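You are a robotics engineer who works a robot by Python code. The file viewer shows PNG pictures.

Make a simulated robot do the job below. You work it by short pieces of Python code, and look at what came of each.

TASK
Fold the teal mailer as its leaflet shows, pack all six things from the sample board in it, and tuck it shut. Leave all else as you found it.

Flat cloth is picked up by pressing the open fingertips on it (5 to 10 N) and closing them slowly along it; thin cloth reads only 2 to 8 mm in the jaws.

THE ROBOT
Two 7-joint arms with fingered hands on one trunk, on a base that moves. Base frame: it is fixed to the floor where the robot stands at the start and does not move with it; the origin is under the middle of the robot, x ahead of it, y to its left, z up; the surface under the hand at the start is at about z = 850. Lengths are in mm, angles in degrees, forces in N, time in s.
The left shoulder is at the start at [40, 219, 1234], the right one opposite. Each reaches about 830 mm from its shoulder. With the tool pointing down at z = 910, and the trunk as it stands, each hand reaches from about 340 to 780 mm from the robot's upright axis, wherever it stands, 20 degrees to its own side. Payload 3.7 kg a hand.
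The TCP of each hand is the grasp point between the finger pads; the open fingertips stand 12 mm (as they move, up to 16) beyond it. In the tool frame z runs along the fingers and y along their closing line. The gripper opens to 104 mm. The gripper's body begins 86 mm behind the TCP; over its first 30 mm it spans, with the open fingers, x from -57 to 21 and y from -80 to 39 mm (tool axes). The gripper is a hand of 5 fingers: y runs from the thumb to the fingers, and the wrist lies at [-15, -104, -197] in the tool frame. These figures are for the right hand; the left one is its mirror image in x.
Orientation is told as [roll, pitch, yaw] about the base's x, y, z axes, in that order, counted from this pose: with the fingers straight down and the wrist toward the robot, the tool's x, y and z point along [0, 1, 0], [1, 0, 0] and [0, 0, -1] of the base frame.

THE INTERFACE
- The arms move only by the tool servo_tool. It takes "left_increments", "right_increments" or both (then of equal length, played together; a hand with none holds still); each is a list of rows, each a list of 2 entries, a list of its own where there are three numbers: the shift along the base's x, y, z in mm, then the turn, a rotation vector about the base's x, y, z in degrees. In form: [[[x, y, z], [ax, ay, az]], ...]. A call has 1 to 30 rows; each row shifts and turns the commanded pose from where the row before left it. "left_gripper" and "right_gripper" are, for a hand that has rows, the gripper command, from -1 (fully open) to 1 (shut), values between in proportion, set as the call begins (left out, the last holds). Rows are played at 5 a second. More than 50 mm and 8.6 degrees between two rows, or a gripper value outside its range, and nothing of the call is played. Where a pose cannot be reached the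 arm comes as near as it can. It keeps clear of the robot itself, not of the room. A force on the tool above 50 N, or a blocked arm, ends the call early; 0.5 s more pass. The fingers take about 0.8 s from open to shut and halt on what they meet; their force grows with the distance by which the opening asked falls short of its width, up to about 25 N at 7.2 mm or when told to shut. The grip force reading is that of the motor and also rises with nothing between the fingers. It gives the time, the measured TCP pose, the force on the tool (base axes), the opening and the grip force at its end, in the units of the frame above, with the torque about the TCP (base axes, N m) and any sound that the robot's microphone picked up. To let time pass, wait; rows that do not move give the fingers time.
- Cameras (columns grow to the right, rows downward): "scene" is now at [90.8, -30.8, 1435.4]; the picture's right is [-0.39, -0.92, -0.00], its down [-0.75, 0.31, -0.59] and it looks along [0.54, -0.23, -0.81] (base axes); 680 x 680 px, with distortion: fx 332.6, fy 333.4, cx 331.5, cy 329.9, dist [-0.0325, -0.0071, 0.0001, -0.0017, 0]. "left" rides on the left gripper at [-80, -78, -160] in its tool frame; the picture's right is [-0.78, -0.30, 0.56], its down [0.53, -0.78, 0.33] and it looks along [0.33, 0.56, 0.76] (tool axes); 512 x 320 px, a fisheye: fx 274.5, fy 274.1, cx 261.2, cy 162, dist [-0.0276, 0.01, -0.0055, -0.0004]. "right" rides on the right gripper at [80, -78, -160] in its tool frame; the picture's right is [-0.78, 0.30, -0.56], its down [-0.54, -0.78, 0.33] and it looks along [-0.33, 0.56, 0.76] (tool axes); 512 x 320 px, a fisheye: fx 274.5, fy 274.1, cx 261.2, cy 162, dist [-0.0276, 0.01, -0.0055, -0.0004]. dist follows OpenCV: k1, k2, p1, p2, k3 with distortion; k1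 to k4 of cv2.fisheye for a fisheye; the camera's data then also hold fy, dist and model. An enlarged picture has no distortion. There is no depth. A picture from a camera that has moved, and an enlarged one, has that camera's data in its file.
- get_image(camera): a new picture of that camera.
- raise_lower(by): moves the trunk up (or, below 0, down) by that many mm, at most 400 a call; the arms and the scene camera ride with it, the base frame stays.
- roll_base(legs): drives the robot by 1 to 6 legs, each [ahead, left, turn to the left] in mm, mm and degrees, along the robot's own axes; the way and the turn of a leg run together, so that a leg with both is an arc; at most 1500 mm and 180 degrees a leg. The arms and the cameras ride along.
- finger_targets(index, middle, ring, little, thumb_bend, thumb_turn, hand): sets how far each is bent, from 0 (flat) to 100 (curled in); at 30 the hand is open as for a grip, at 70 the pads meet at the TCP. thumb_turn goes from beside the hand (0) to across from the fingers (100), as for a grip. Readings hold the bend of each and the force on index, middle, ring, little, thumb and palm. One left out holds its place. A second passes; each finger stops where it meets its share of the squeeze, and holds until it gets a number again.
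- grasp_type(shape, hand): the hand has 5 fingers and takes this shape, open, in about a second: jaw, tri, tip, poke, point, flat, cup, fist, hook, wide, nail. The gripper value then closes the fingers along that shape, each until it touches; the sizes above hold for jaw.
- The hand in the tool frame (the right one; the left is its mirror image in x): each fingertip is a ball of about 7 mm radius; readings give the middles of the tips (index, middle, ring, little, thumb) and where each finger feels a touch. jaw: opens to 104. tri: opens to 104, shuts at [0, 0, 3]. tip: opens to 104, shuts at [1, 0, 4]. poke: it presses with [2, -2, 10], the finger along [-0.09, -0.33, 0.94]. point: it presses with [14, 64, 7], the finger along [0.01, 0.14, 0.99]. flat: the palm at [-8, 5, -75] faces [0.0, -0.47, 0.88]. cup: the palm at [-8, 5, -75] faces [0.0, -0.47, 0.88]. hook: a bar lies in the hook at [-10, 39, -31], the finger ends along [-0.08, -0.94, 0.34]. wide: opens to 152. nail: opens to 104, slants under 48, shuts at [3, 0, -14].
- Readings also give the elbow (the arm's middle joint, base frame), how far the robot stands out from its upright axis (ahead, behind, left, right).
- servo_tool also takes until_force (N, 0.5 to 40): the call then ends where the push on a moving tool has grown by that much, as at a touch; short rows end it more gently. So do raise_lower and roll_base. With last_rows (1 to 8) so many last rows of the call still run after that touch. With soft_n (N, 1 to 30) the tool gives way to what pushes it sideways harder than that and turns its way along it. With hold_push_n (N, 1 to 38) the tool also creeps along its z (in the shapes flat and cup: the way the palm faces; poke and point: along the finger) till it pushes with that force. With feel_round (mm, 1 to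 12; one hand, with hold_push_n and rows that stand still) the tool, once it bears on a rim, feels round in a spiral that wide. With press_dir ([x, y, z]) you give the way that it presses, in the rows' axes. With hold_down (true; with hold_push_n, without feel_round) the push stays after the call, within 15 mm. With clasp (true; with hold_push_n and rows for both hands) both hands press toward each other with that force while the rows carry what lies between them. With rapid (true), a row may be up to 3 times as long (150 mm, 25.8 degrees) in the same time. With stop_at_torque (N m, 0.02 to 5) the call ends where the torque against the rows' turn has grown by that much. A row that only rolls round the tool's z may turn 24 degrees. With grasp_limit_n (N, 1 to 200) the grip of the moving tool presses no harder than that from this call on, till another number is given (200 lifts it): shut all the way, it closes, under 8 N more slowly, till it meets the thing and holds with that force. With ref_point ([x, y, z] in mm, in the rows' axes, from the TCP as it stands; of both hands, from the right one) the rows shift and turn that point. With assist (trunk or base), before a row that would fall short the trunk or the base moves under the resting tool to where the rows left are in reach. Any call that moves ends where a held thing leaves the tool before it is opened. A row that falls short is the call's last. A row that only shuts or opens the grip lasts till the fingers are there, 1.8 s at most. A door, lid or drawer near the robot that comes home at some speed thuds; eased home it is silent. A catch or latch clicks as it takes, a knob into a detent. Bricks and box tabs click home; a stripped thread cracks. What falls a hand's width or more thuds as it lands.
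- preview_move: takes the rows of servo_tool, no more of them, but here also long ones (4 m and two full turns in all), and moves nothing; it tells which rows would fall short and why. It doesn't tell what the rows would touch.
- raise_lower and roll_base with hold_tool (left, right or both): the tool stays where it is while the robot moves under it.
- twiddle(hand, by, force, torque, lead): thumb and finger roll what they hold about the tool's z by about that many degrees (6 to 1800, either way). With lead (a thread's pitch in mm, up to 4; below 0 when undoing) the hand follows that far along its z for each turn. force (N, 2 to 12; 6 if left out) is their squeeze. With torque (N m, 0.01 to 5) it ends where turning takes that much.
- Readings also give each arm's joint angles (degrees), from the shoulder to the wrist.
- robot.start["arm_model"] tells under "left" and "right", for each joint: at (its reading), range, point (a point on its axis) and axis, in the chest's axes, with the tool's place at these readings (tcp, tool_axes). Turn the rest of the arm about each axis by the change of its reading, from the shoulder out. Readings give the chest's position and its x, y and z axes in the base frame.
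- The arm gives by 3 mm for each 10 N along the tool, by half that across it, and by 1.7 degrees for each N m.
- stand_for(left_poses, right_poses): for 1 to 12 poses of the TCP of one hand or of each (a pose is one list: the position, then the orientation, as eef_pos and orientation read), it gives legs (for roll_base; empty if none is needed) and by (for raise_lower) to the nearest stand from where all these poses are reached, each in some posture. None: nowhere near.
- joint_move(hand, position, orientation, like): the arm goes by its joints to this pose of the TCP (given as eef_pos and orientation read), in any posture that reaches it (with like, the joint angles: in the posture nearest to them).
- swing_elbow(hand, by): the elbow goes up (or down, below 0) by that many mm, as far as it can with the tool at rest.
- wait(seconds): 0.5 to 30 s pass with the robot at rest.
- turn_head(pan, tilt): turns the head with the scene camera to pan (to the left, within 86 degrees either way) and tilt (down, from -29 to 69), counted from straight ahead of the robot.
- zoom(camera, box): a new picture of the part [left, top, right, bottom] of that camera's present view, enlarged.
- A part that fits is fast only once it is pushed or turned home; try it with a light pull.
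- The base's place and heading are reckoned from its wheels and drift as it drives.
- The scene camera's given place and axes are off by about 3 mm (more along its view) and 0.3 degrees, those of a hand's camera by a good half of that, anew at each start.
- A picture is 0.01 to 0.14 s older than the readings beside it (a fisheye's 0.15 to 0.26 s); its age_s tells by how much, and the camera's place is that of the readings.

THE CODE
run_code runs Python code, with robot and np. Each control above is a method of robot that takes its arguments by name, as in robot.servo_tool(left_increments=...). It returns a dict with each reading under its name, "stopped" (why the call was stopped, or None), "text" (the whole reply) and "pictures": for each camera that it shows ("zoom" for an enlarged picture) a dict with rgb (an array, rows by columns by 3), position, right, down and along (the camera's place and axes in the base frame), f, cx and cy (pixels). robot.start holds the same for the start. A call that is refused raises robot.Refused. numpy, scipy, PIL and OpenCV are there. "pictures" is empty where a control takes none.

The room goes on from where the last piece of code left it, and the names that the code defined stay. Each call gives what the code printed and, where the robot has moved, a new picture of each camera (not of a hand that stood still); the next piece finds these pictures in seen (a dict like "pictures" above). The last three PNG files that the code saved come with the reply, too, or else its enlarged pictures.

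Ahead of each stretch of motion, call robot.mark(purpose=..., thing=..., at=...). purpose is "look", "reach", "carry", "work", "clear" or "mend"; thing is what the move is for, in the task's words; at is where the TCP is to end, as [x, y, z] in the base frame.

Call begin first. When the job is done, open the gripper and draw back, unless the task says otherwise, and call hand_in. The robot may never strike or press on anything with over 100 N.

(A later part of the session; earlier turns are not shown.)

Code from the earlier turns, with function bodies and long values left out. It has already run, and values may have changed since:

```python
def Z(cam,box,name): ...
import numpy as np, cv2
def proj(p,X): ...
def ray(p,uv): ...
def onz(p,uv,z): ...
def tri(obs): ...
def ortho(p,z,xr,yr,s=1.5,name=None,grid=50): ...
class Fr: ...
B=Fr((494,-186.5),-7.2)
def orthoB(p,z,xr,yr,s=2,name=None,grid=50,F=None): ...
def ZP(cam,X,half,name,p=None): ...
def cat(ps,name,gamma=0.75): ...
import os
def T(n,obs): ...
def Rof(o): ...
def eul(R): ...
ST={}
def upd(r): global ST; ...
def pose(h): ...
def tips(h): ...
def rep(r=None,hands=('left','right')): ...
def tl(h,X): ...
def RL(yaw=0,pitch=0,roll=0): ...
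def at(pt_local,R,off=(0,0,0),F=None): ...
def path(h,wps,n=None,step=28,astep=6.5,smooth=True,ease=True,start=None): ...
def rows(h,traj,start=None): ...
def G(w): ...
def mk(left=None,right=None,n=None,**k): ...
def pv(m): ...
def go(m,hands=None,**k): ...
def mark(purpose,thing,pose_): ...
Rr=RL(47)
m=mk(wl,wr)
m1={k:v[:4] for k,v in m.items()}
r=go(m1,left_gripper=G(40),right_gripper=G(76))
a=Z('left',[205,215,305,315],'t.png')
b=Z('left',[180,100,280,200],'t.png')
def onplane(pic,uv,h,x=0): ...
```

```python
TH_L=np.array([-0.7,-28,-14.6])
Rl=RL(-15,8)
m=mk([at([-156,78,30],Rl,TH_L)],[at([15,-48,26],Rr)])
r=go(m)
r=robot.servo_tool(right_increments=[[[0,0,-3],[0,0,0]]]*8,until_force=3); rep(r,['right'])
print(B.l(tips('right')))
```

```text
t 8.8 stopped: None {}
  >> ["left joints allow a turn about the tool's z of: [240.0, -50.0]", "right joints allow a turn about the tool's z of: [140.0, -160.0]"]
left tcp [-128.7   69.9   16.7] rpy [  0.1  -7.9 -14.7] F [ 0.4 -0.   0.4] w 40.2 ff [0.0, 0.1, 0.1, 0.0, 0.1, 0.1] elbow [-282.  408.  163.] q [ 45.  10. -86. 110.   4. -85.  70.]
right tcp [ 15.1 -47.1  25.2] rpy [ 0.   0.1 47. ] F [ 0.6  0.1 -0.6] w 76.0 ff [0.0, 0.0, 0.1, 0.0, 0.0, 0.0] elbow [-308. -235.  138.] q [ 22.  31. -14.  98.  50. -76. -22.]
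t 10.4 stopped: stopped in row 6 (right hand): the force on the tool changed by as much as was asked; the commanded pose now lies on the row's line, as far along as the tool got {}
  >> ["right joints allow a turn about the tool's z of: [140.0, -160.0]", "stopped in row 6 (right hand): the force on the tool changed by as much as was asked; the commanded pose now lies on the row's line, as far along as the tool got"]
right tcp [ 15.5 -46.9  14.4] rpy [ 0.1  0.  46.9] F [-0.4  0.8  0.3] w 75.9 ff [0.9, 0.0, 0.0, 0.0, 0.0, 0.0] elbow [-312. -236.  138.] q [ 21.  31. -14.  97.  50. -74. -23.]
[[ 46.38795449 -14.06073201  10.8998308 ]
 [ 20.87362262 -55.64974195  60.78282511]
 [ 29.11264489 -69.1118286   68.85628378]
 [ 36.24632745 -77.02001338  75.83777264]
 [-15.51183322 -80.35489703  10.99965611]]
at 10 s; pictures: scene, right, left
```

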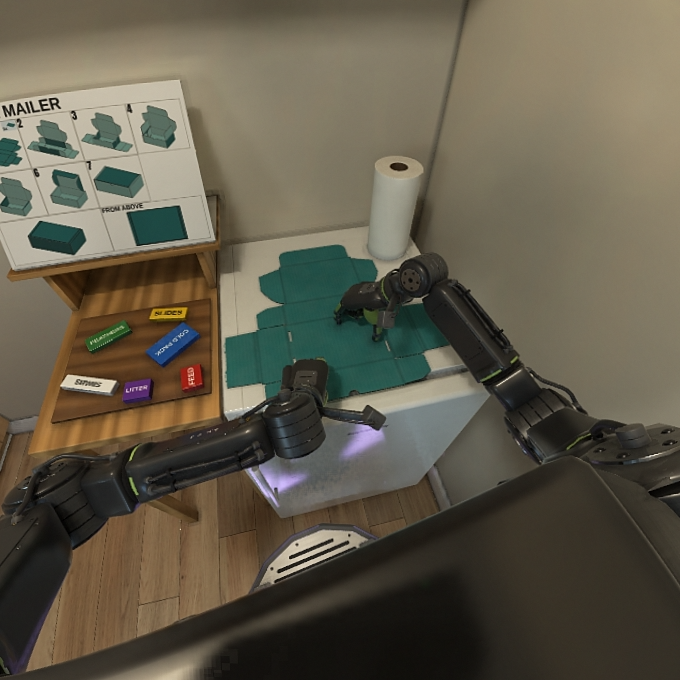

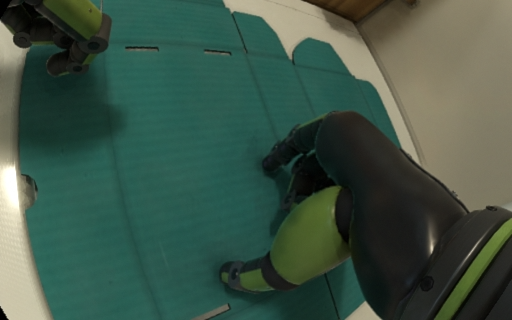

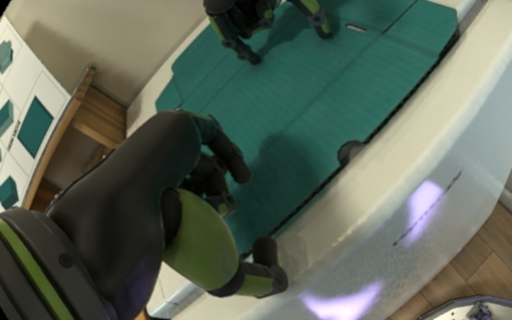

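```python
robot.mark(purpose="work", thing="teal mailer: hold the base down", at=ST['right_eef_pos'])
ZR=[[0,0,0],[0,0,0]]
r=robot.servo_tool(right_increments=[ZR]*5,hold_push_n=8,hold_down=True); rep(r,['right'])
brd2=Z('scene',[45,280,225,460],'z1.png')
a=Z('left',[215,110,385,280],'t.png'); b=Z('right',[0,0,120,120],'t.png'); c=Z('left',[290,100,400,210],'t.png')
cat([a,b,c],'o1.png',0.6)
zl2=Z('left',[160,0,512,320],'t.png'); zr3=Z('right',[0,0,320,320],'t.png');os.remove('t.png')
cat([orthoB(zl2,3,(-200,100),(-150,150),2.5),orthoB(zr3,3,(-200,100),(-150,150),2.5)],'o2.png',1)
```

```text
t 11.9 stopped: None {}
  >> ["right joints allow a turn about the tool's z of: [150.0, -150.0]"]
right tcp [ 15.7 -47.   14.4] rpy [-0.2 -0.1 47.1] F [-1.2  2.1  8.4] w 75.2 ff [3.7, 0.0, 0.0, 0.0, 4.7, 0.0] elbow [-312. -232.  133.] q [ 21.  31. -14.  96.  50. -74. -24.]
at 12 s; pictures: scene, z1.png, o1.png, o2.png
```

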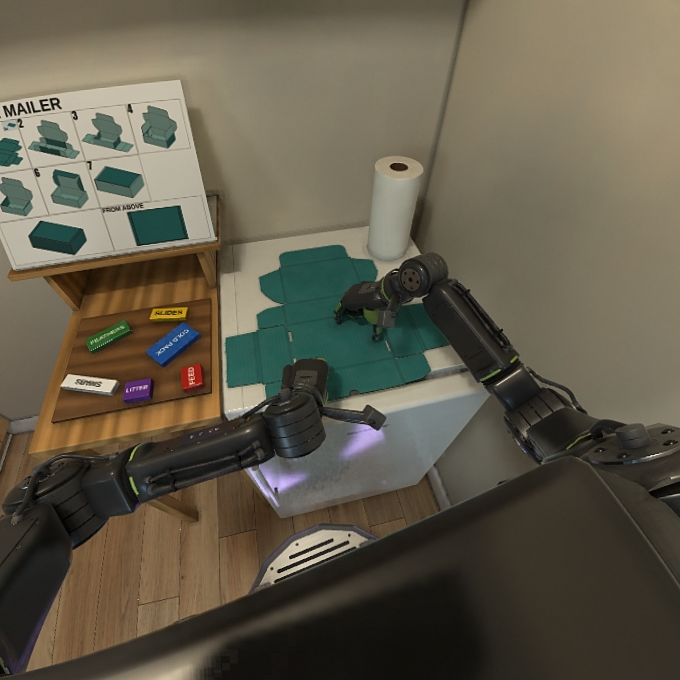

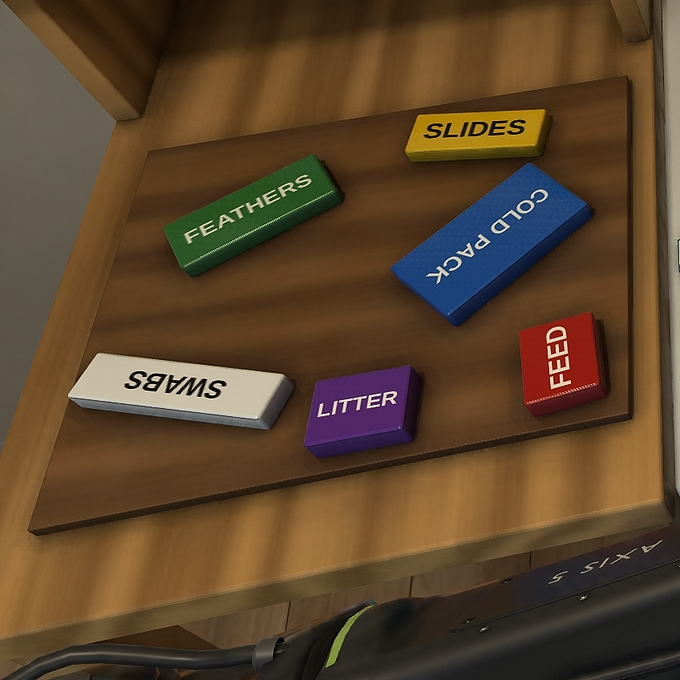

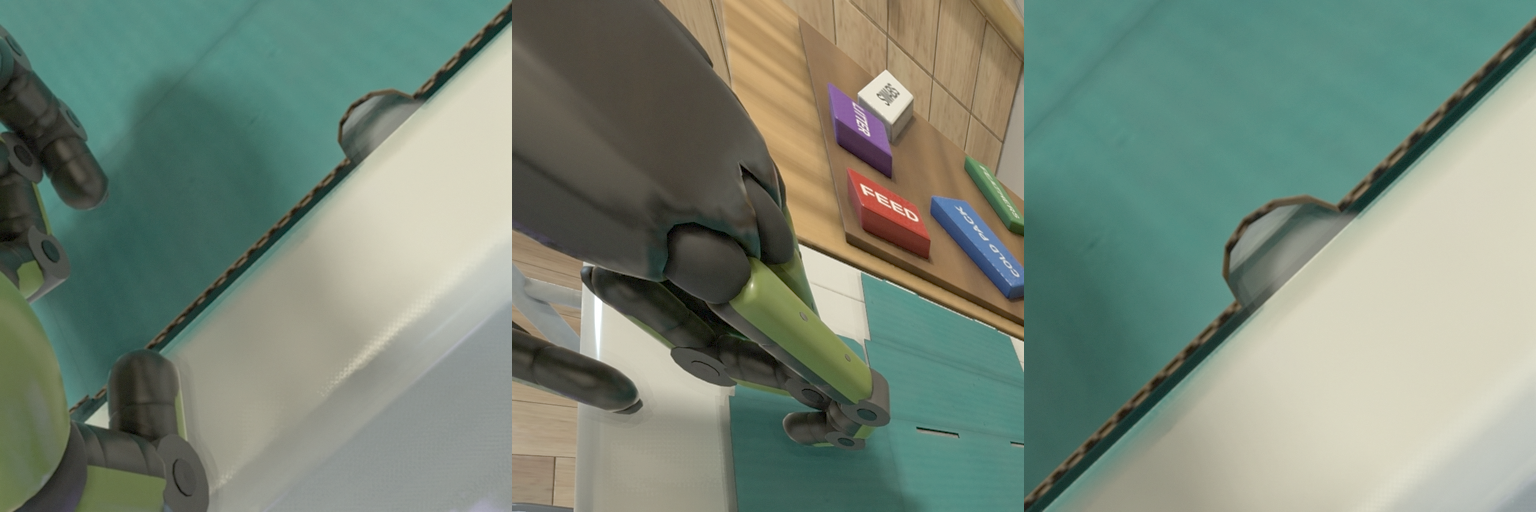

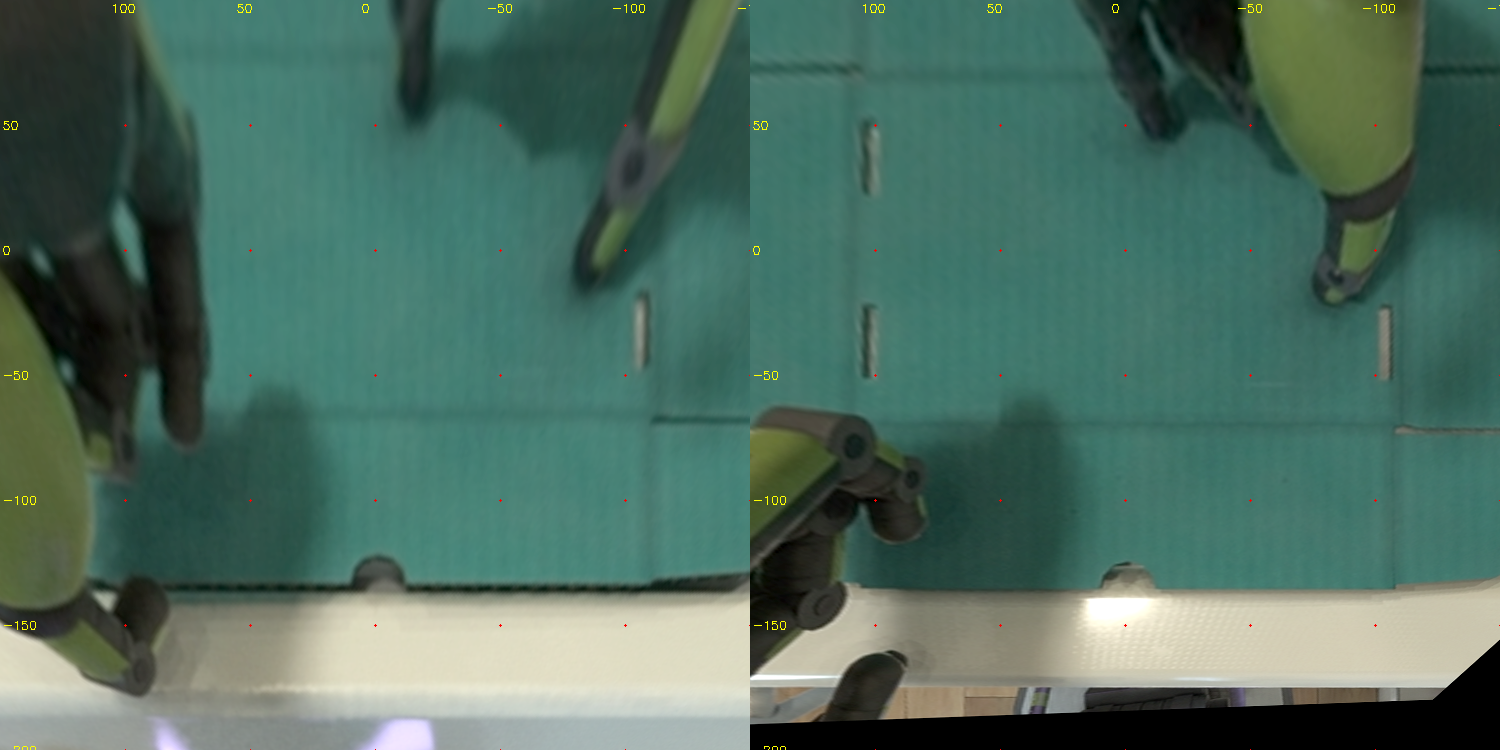

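```python
prr=robot.get_image(camera='right')['pictures']['right']
tb=tips('left')[4]; print(B.l(tb))
b=ZP('right',tb,18,'t.png',prr); os.remove('t.png')
im=b['rgb'].copy(); c=proj(b,tb); print(c, B.l(b['position']))
for d,col in [((7,0,0),(255,0,0)),((0,0,-7),(0,255,0)),((0,0,0),(255,255,0))]:
    cv2.circle(im,tuple(int(x) for x in proj(b,tb+B.R@np.array(d))),3,col,-1)
cat([im],'o1.png',0.6)
```

```text
[-157.14630359   76.93078978   28.01175871]
[-92.06515491 197.86147819] [-95.55266675 -50.27233709 173.5       ]
at 12 s; pictures: o1.png
```

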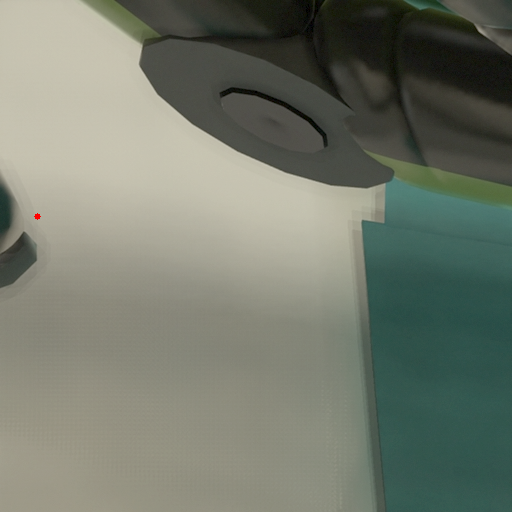

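```python
def Zq(cam,box):
    return robot.zoom(camera=cam,box=[int(x) for x in box])['pictures']['zoom']
def ZP(cam,X,half,p=None):
    p=p or robot.get_image(camera=cam)['pictures'][cam]
    u,v=proj(p,X); H,W=p['rgb'].shape[:2]
    l=int(np.clip(u-half,0,W-2*half)); t=int(np.clip(v-half,0,H-2*half))
    return Zq(cam,[l,t,l+2*half,t+2*half])
print(proj(prr,tb))
b=Zq('right',[30,45,80,95])
im=b['rgb'].copy(); c=proj(b,tb); print(c)
for d,col in [((7,0,0),(255,0,0)),((0,0,-7),(0,255,0)),((0,0,0),(255,255,0))]:
    cv2.circle(im,tuple(int(x) for x in proj(b,tb+B.R@np.array(d))),3,col,-1)
cat([im],'o1.png',0.6)
```

```text
[-10.20713895  63.49601258]
[-515.74706204   77.28424181]
at 12 s; pictures: o1.png
```

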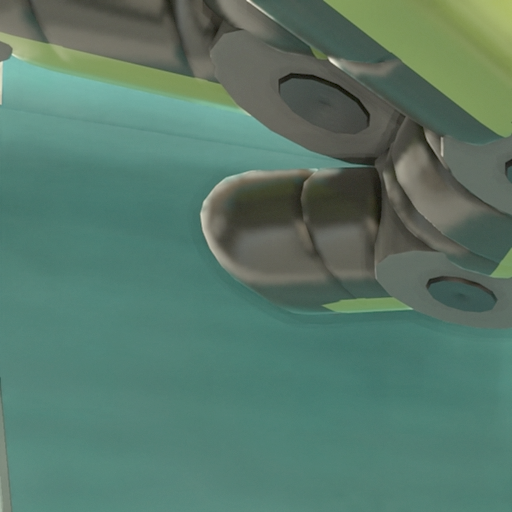

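```python
b=Zq('right',[0,5,80,85])
im=b['rgb'].copy(); c=proj(b,tb); print(c)
for d,col in [((7,0,0),(255,0,0)),((0,0,-7),(0,255,0)),((0,0,0),(255,255,0))]:
    cv2.circle(im,tuple(int(x) for x in proj(b,tb+B.R@np.array(d))),1,col,-1)
x0=max(0,int(c[0])-100); y0=min(max(0,int(c[1])-100),312)
cat([im,cv2.resize(im[y0:y0+200,x0:x0+200],None,fx=3,fy=3,interpolation=cv2.INTER_CUBIC)],'o1.png',0.6)
```

```text
[106.75176693 427.65838671]
at 12 s; pictures: o1.png
```

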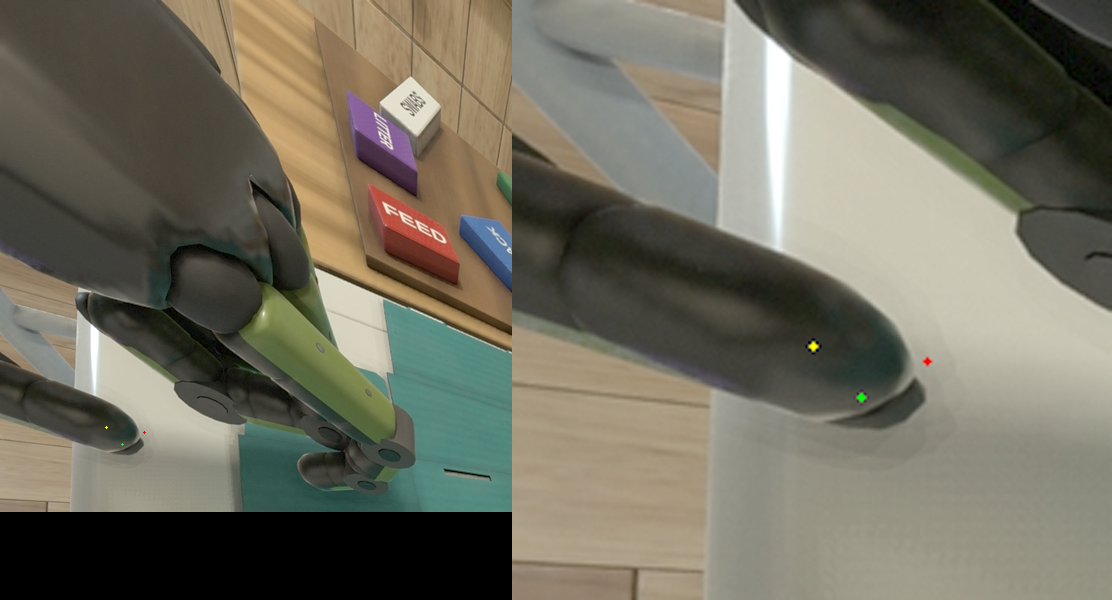

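```python
def dl(h,ds,**k):
    "rows of plain shifts in the fridge's axes"
    return go({h+'_increments':[[[float(x) for x in B.R@np.array(d,float)],[0,0,0]] for d in ds]},**k)
def tp(h): 
    t=B.l(tips(h)); print(h,'index',np.round(t[0],1),'thumb',np.round(t[4],1)); return t
mark("reach","teal mailer: front wall",B.w([-115,68,-5]))
r=dl('left',[(5,0,-7),(4,0,-6),(1,0,-3)]+[(0,0,-2)]*7,until_force=1.5); tp('left'); print(ST['left_fingertips'])
```

```text
t 14.5 stopped: stopped in row 9 (left hand): the force on the tool changed by as much as was asked; the commanded pose now lies on the row's line, as far along as the tool got {}
  >> ["left joints allow a turn about the tool's z of: [70.0, -60.0]", "stopped in row 9 (left hand): the force on the tool changed by as much as was asked; the commanded pose now lies on the row's line, as far along as the tool got"]
left tcp [-119.6   70.1   -7.3] rpy [  0.1  -7.9 -14.8] F [-0.  -0.5  0.8] w 40.9 ff [0.3, 0.0, 0.1, 0.1, 0.1, 0.0] elbow [-287.  404.  161.] q [ 44.  10. -87. 105.   3. -80.  71.]
left index [-95.4  61.8  10.2] thumb [-148.6   77.     3.3]
[[-1.8, 27.7, -13.8], [9.1, -4.8, -46.7], [24.5, -7.5, -55.0], [35.7, -7.4, -61.8], [-0.7, -28.0, -14.6]]
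at 14 s; pictures: scene, right, left
```

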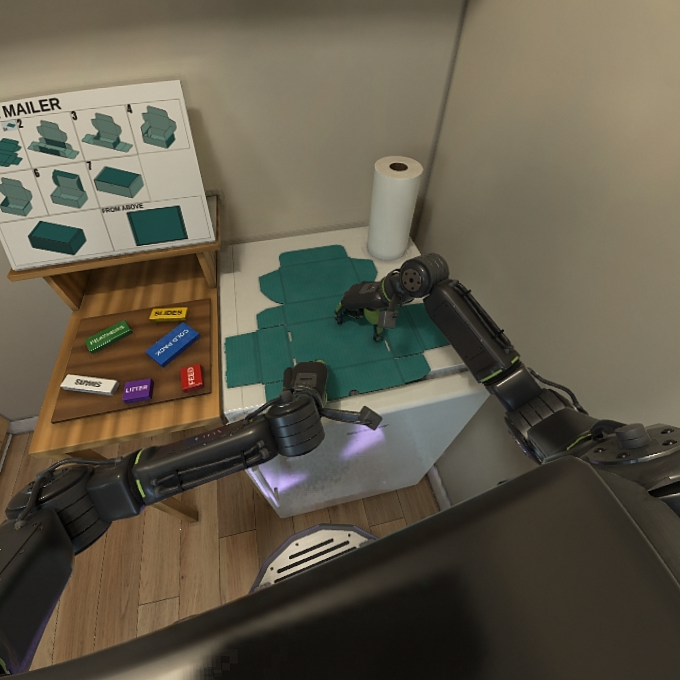

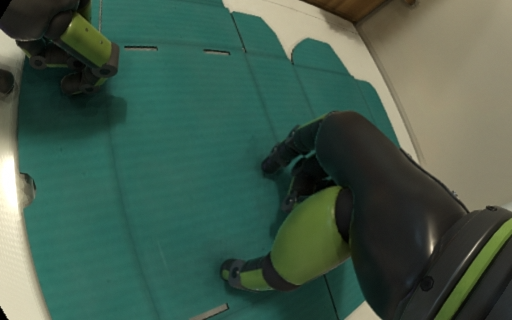

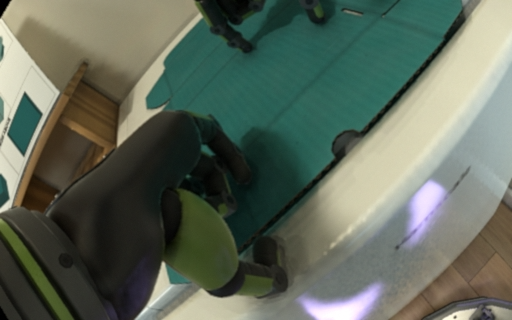

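```python
Rl=RL(-15,17)
m=mk([at([-146,77,3.3],Rl,TH_L)],n=3,ease=False)
m['left_increments']+=[[[float(x) for x in B.R@np.array([0.4,0,-1.2])],[0,0,0]]]*5
r=go(m,until_force=1.5); tp('left')
```

```text
t 15.9 stopped: stopped in row 5 (left hand): the force on the tool changed by as much as was asked; the commanded pose now lies on the row's line, as far along as the tool got {}
  >> ["left joints allow a turn about the tool's z of: [90.0, -60.0]", "stopped in row 5 (left hand): the force on the tool changed by as much as was asked; the commanded pose now lies on the row's line, as far along as the tool got"]
left tcp [-115.3   69.6   -0.8] rpy [  0.1 -16.6 -14.6] F [-0.   0.9  0.8] w 40.5 ff [0.0, 0.1, 0.0, 0.1, 0.9, 0.1] elbow [-294.  415.  154.] q [ 42.  12. -90. 107.  -9. -78.  75.]
left index [-93.9  62.1  20.3] thumb [-146.3   74.2    4.7]
at 16 s; pictures: scene, left
```

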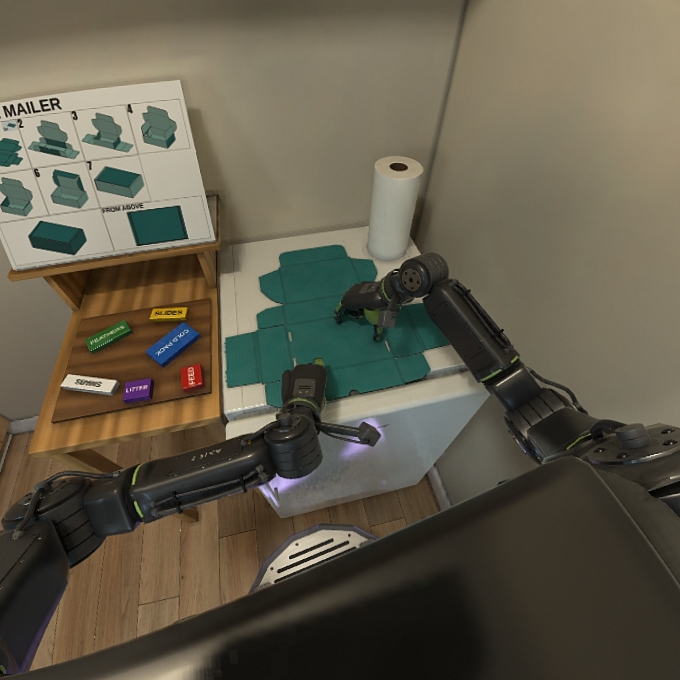

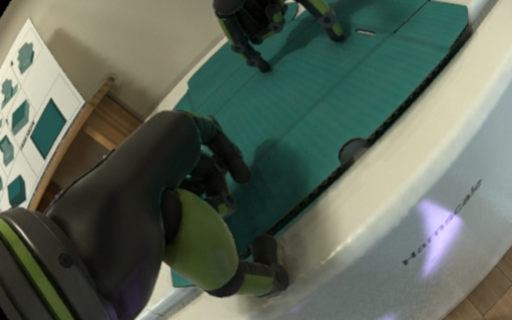

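```python
mark("work","teal mailer: fold the front wall up",B.w([-20,68,40]))
r=dl('left',[(1.5,0,0.6)]+[(1.5,0,0)]*7,until_force=2.5); tp('left'); print(ST['left_fingertips'])
a=Z('left',[215,190,335,310],'t.png'); b=Zq('right',[0,30,80,110]); cat([a,b],'o1.png',0.55); os.remove('t.png')
```

```text
t 17.5 stopped: stopped in row 5 (left hand): the force on the tool changed by as much as was asked; the commanded pose now lies on the row's line, as far along as the tool got {}
  >> ["left joints allow a turn about the tool's z of: [90.0, -60.0]", "stopped in row 5 (left hand): the force on the tool changed by as much as was asked; the commanded pose now lies on the row's line, as far along as the tool got"]
left tcp [-110.2   70.2    0. ] rpy [  0.1 -17.  -14.6] F [-1.2 -1.   0.2] w 40.5 ff [0.0, 0.1, 0.0, 0.1, 0.8, 0.1] elbow [-296.  416.  151.] q [ 42.  12. -89. 107.  -9. -77.  75.]
left index [-88.9  62.8  21.3] thumb [-141.2   76.4    5.9]
[[-1.8, 27.7, -13.8], [9.1, -4.8, -46.7], [24.5, -7.5, -55.0], [35.7, -7.4, -61.8], [-1.8, -28.5, -14.9]]
at 17 s; pictures: scene, left, o1.png
```

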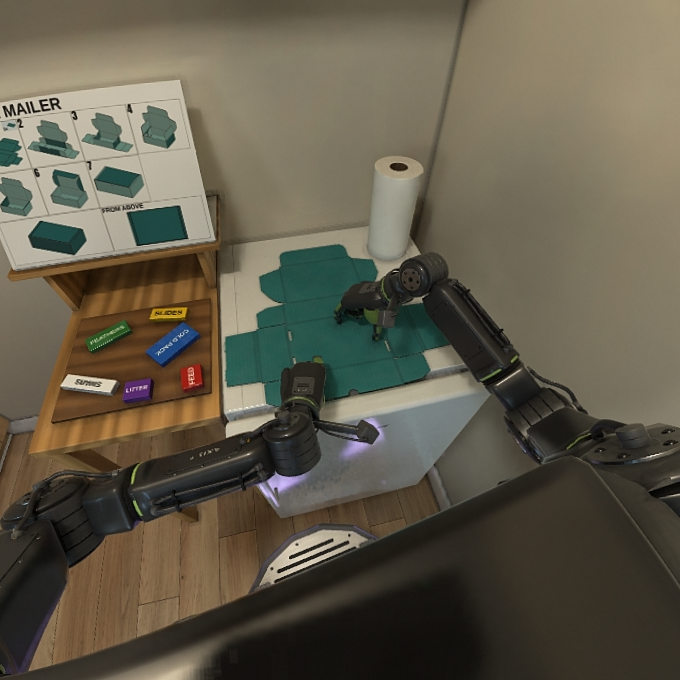

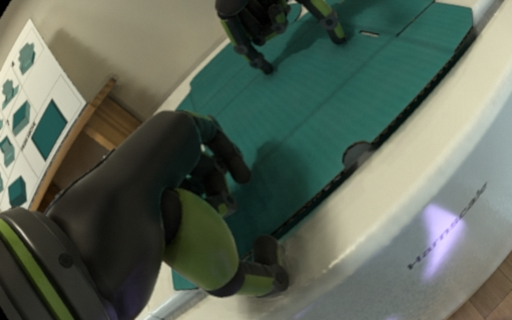

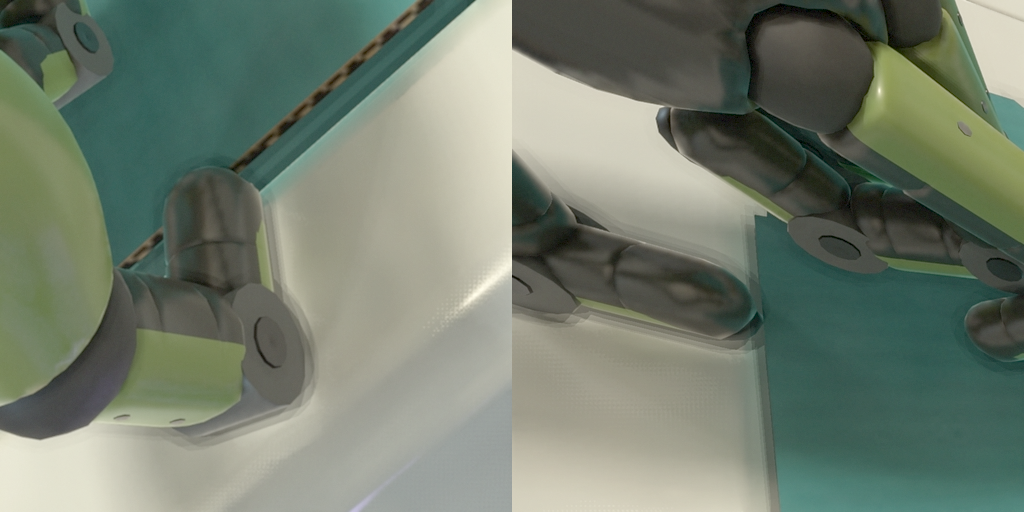

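```python
Rl=RL(-15,11.5)
tr=[at([-143.5,76.5,5],RL(-15,14),TH_L),at([-143.5,76.5,2.6],Rl,TH_L)]
r=go({'left_increments':rows('left',tr)}); tp('left')
r=dl('left',[(1.2,0,0)]*7,until_force=2.0); tp('left'); print(ST['left_fingertips'])
a=Z('left',[215,190,335,310],'t.png'); b=Zq('right',[0,30,80,110]); cat([a,b],'o1.png',0.55); os.remove('t.png')
```

```text
t 18.4 stopped: None {}
  >> ["left joints allow a turn about the tool's z of: [70.0, -60.0]"]
left tcp [-115.1   68.4   -5.3] rpy [  0.  -11.6 -15.3] F [0.6 0.2 2.2] w 40.6 ff [0.0, 0.0, 0.1, 0.0, 1.6, 0.0] elbow [-289.  411.  158.] q [ 43.  11. -88. 106.  -2. -78.  72.]
left index [-92.1  60.3  13.8] thumb [-143.8   75.5    4. ]
t 19.4 stopped: stopped in row 3 (left hand): the force on the tool changed by as much as was asked; the commanded pose now lies on the row's line, as far along as the tool got {}
  >> ["left joints allow a turn about the tool's z of: [70.0, -60.0]", "stopped in row 3 (left hand): the force on the tool changed by as much as was asked; the commanded pose now lies on the row's line, as far along as the tool got"]
left tcp [-114.    69.    -4.6] rpy [ -0.1 -11.6 -15.3] F [-1.1  1.   4. ] w 40.8 ff [0.0, 0.2, 0.0, 0.0, 3.3, 0.0] elbow [-289.  411.  158.] q [ 43.  11. -87. 106.  -2. -78.  72.]
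left index [-91.   60.8  14.5] thumb [-143.7   73.7    4.2]
[[-1.8, 27.7, -13.8], [9.1, -4.8, -46.7], [24.5, -7.5, -55.0], [35.7, -7.4, -61.8], [-3.3, -27.5, -14.6]]
at 19 s; pictures: scene, left, o1.png
```

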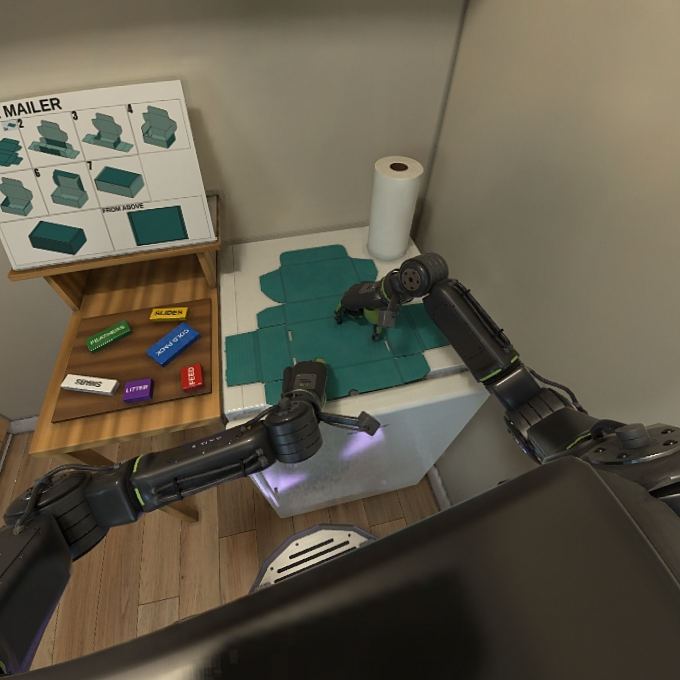

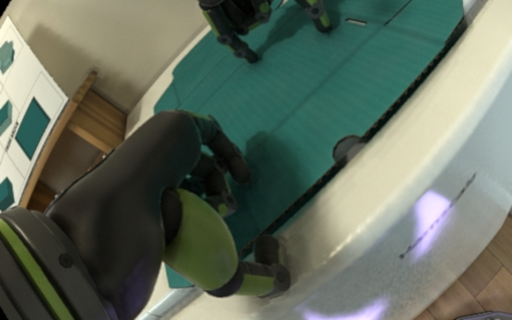

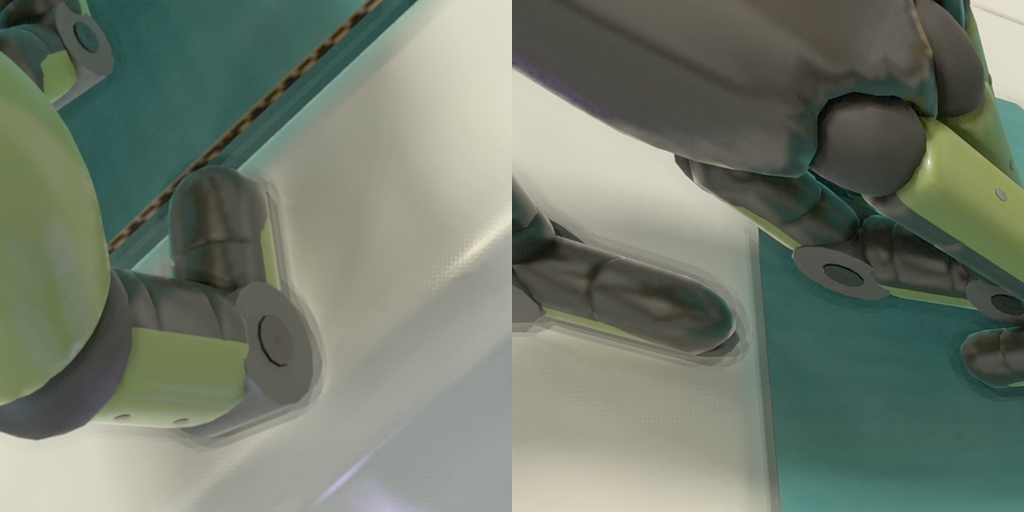

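```python
r=dl('left',[(0.8,0,0.8),(1.5,0,0),(1.5,0,0),(1.2,0,0),(0,0,0),(0,0,0)]); tp('left'); print(ST['left_fingertips'])
a=Z('left',[215,190,335,310],'t.png'); b=Zq('right',[0,45,65,110]); cat([a,b],'o1.png',0.55); os.remove('t.png')
```

```text
t 21.1 stopped: None {}
  >> ["left joints allow a turn about the tool's z of: [70.0, -60.0]"]
left tcp [-108.4   68.3   -4.9] rpy [  0.  -11.6 -15.4] F [-1.  -0.3  2.2] w 40.4 ff [0.1, 0.0, 0.0, 0.0, 2.2, 0.1] elbow [-289.  411.  157.] q [ 44.  10. -87. 105.  -1. -77.  72.]
left index [-85.4  60.   14.2] thumb [-138.3   72.4    4.2]
[[-1.8, 27.7, -13.8], [9.1, -4.8, -46.7], [24.5, -7.5, -55.0], [35.7, -7.4, -61.8], [-3.9, -27.5, -14.9]]
at 21 s; pictures: scene, left, o1.png
```

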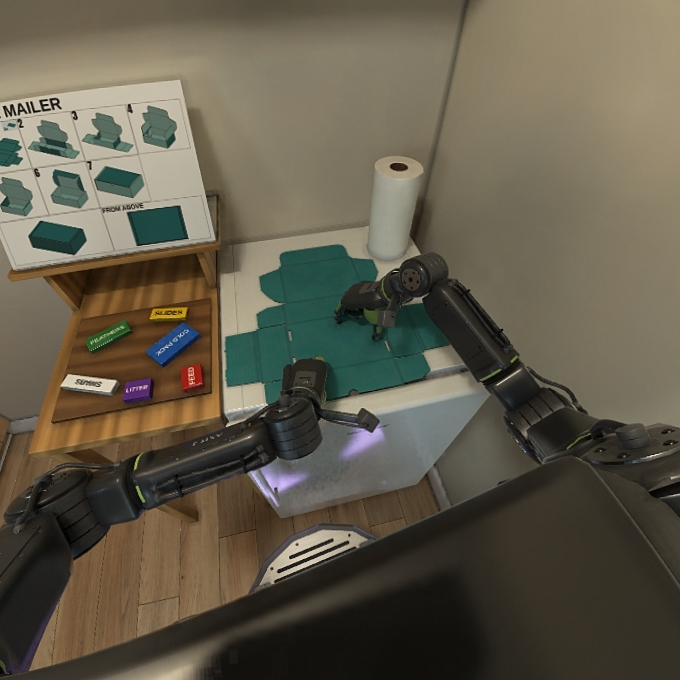

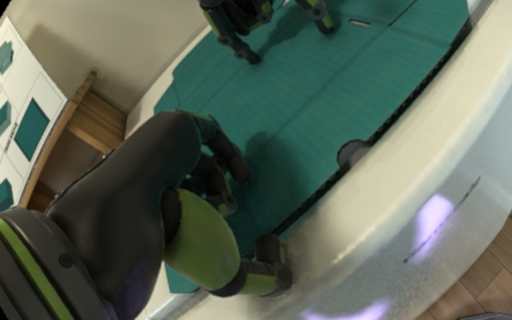

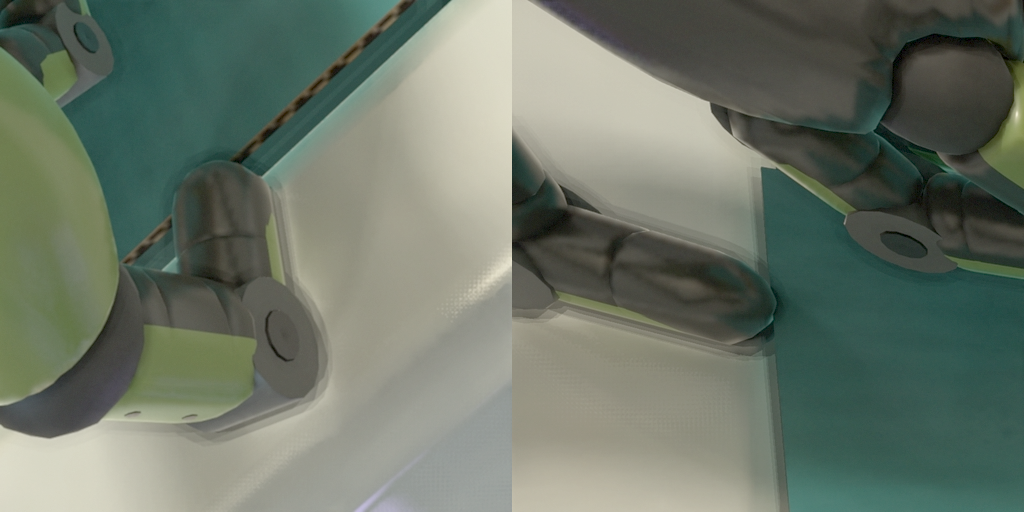

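```python
def arc(th,L=65,t=1.5):
    th=np.radians(th); return np.array([-L*np.cos(th)-t*np.sin(th),0,L*np.sin(th)-t*np.cos(th)])
ths=[0,3,8,14,20,26,30]
ds=[arc(b)-arc(a) for a,b in zip(ths[:-1],ths[1:])]
ds[0]=ds[0]+np.array([0.7,0,0]); ds[1]=ds[1]+np.array([0.5,0,0])
r=dl('left',ds+[(0,0,0)]*3); tp('left'); print(ST['left_fingertips']); rep(None,['right'])
a=Z('left',[215,190,335,310],'t.png'); b=Zq('right',[0,10,110,120]); cat([a,b],'o1.png',0.55); os.remove('t.png')
```

```text
t 23.4 stopped: None {}
  >> ["left joints allow a turn about the tool's z of: [70.0, -60.0]"]
left tcp [-100.    69.9   26.2] rpy [ -0.  -11.8 -15.4] F [-4.3  3.1 -3.5] w 40.9 ff [0.1, 0.1, 0.0, 0.0, 6.4, 0.1] elbow [-277.  410.  166.] q [ 46.  10. -84. 107.   2. -80.  69.]
left index [-77.   61.7  45.4] thumb [-130.2   73.3   36.2]
[[-1.8, 27.7, -13.8], [9.1, -4.8, -46.7], [24.5, -7.5, -55.0], [35.7, -7.4, -61.8], [-4.8, -27.4, -15.9]]
right tcp [ 18.1 -48.   18.8] rpy [-0.5 -0.3 46.7] F [ 4.  -1.6  8.3] w 73.9 ff [3.3, 0.0, 0.0, 0.0, 6.1, 0.1] elbow [-308. -234.  137.] q [ 21.  31. -14.  96.  50. -74. -23.]
at 23 s; pictures: scene, right, left, o1.png
```

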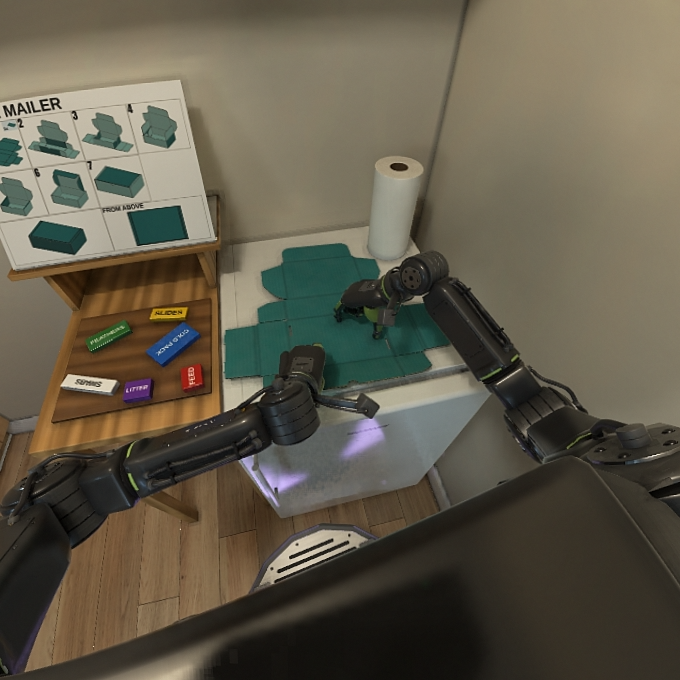

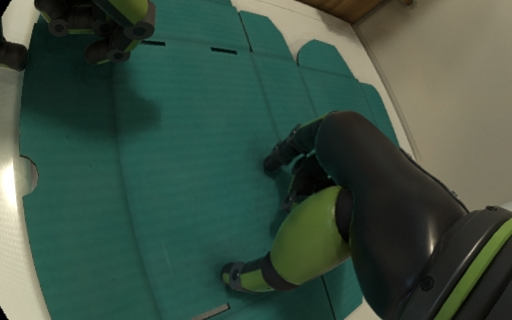

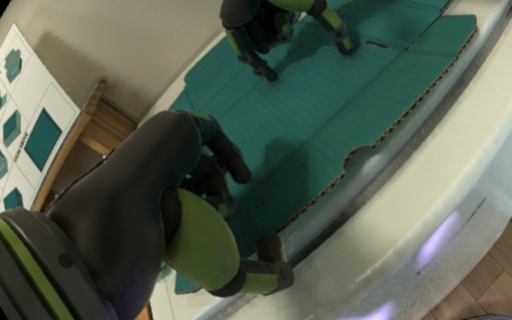

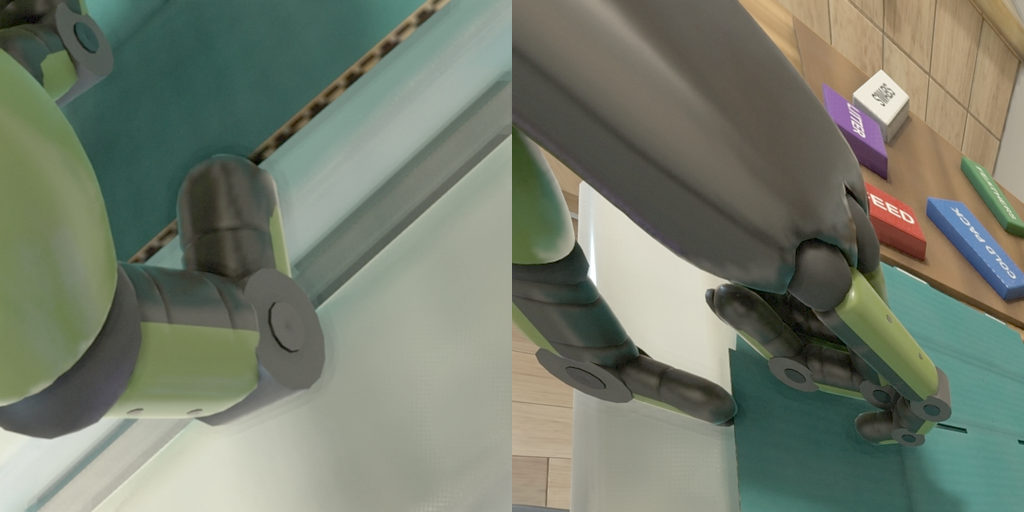

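```python
robot.mark(purpose="work", thing="teal mailer: hold the base down", at=ST['right_eef_pos'])
r=robot.servo_tool(right_increments=[ZR]*7,hold_push_n=18,hold_down=True); rep(r); tp('left'); tp('right')
r=robot.wait(seconds=0.5); rep(r)
zs=Z('scene',[215,240,465,420],'z1.png')
a=Z('left',[215,0,512,300],'z2.png')
```

```text
t 25.3 stopped: None {}
  >> ["right joints allow a turn about the tool's z of: [150.0, -150.0]"]
left tcp [-98.9  69.   28.4] rpy [ -0.1 -11.5 -15.3] F [-0.5  0.1  0.4] w 40.6 ff [0.0, 0.0, 0.0, 0.0, 0.1, 0.0] elbow [-281.  409.  164.] q [ 46.  10. -84. 107.   3. -80.  69.]
right tcp [ 18.3 -47.5  13.7] rpy [-0.3 -0.4 47. ] F [ 0.1 -1.2 18.4] w 76.4 ff [7.4, 0.0, 0.1, 0.0, 10.2, 0.0] elbow [-310. -234.  137.] q [ 21.  31. -14.  96.  50. -74. -24.]
left index [-75.9  60.9  47.4] thumb [-128.8   75.3   37.3]
right index [ 49.2 -14.7  10. ] thumb [-13.1 -82.8  11. ]
t 25.8 stopped: None {}
left tcp [-98.8  69.3  28.3] rpy [ -0.1 -11.5 -15.3] F [-0.   0.2 -0.2] w 40.5 ff [0.1, 0.0, 0.0, 0.0, 0.0, 0.0] elbow [-281.  409.  164.] q [ 46.  10. -84. 107.   3. -80.  69.]
right tcp [ 18.3 -47.6  13.8] rpy [-0.2 -0.4 47.2] F [ 1.  -1.1 18.4] w 76.9 ff [7.1, 0.1, 0.1, 0.1, 11.3, 0.0] elbow [-310. -234.  137.] q [ 21.  31. -14.  96.  50. -74. -24.]
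at 26 s; pictures: scene, right, z1.png, z2.png
```

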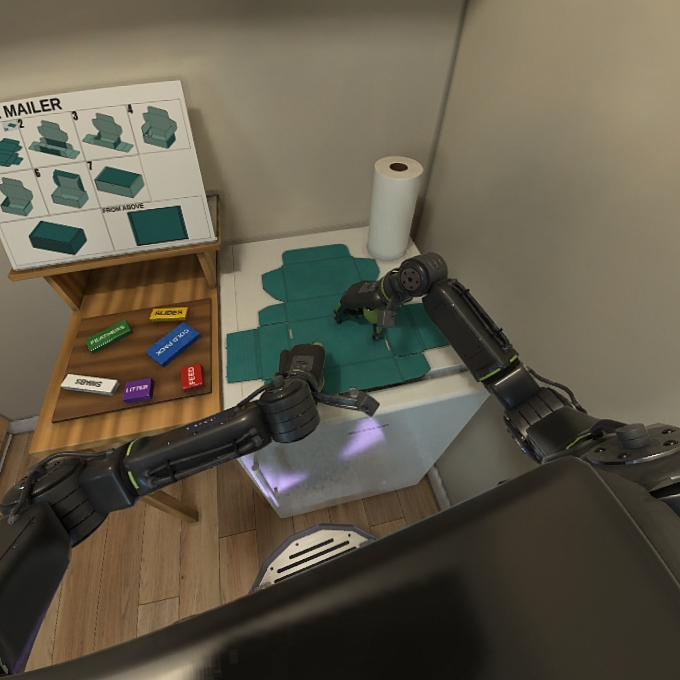

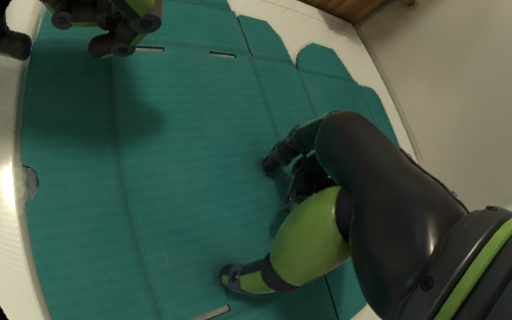

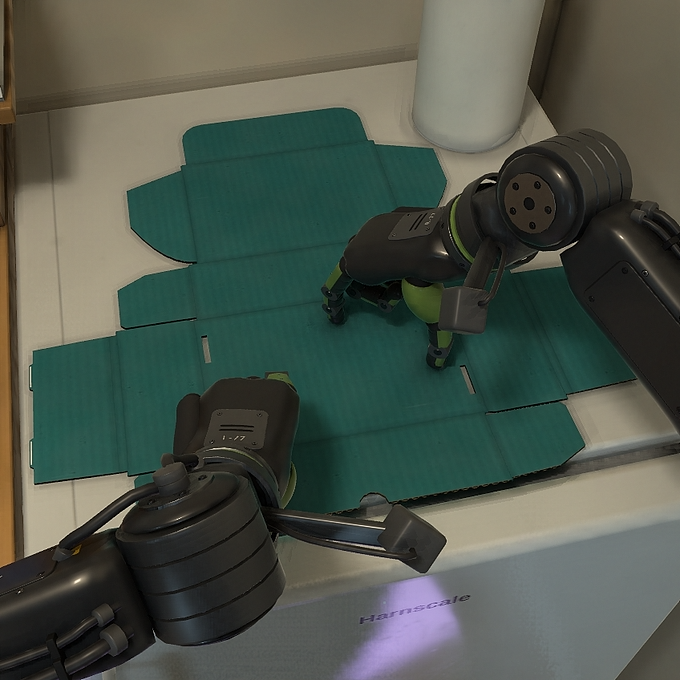

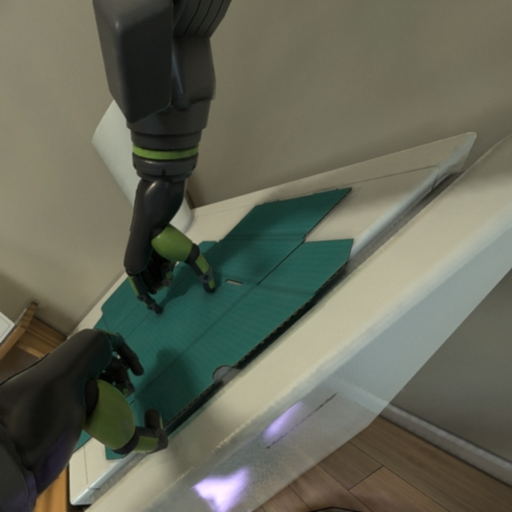

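```python
zr3=Zq('right',[0,0,320,320]); zl2=Zq('left',[160,0,512,320])
cat([orthoB(zs,3,(-200,350),(-260,260),1.6),orthoB(zr3,3,(-200,350),(-260,260),1.6)],'o1.png',1)
a=Zq('left',[290,100,420,230]); b=Zq('right',[0,140,80,220]); c=Zq('scene',[330,360,400,430])
cat([a,b,c],'o2.png',0.6)
```

```text
at 26 s; pictures: o1.png, o2.png
```

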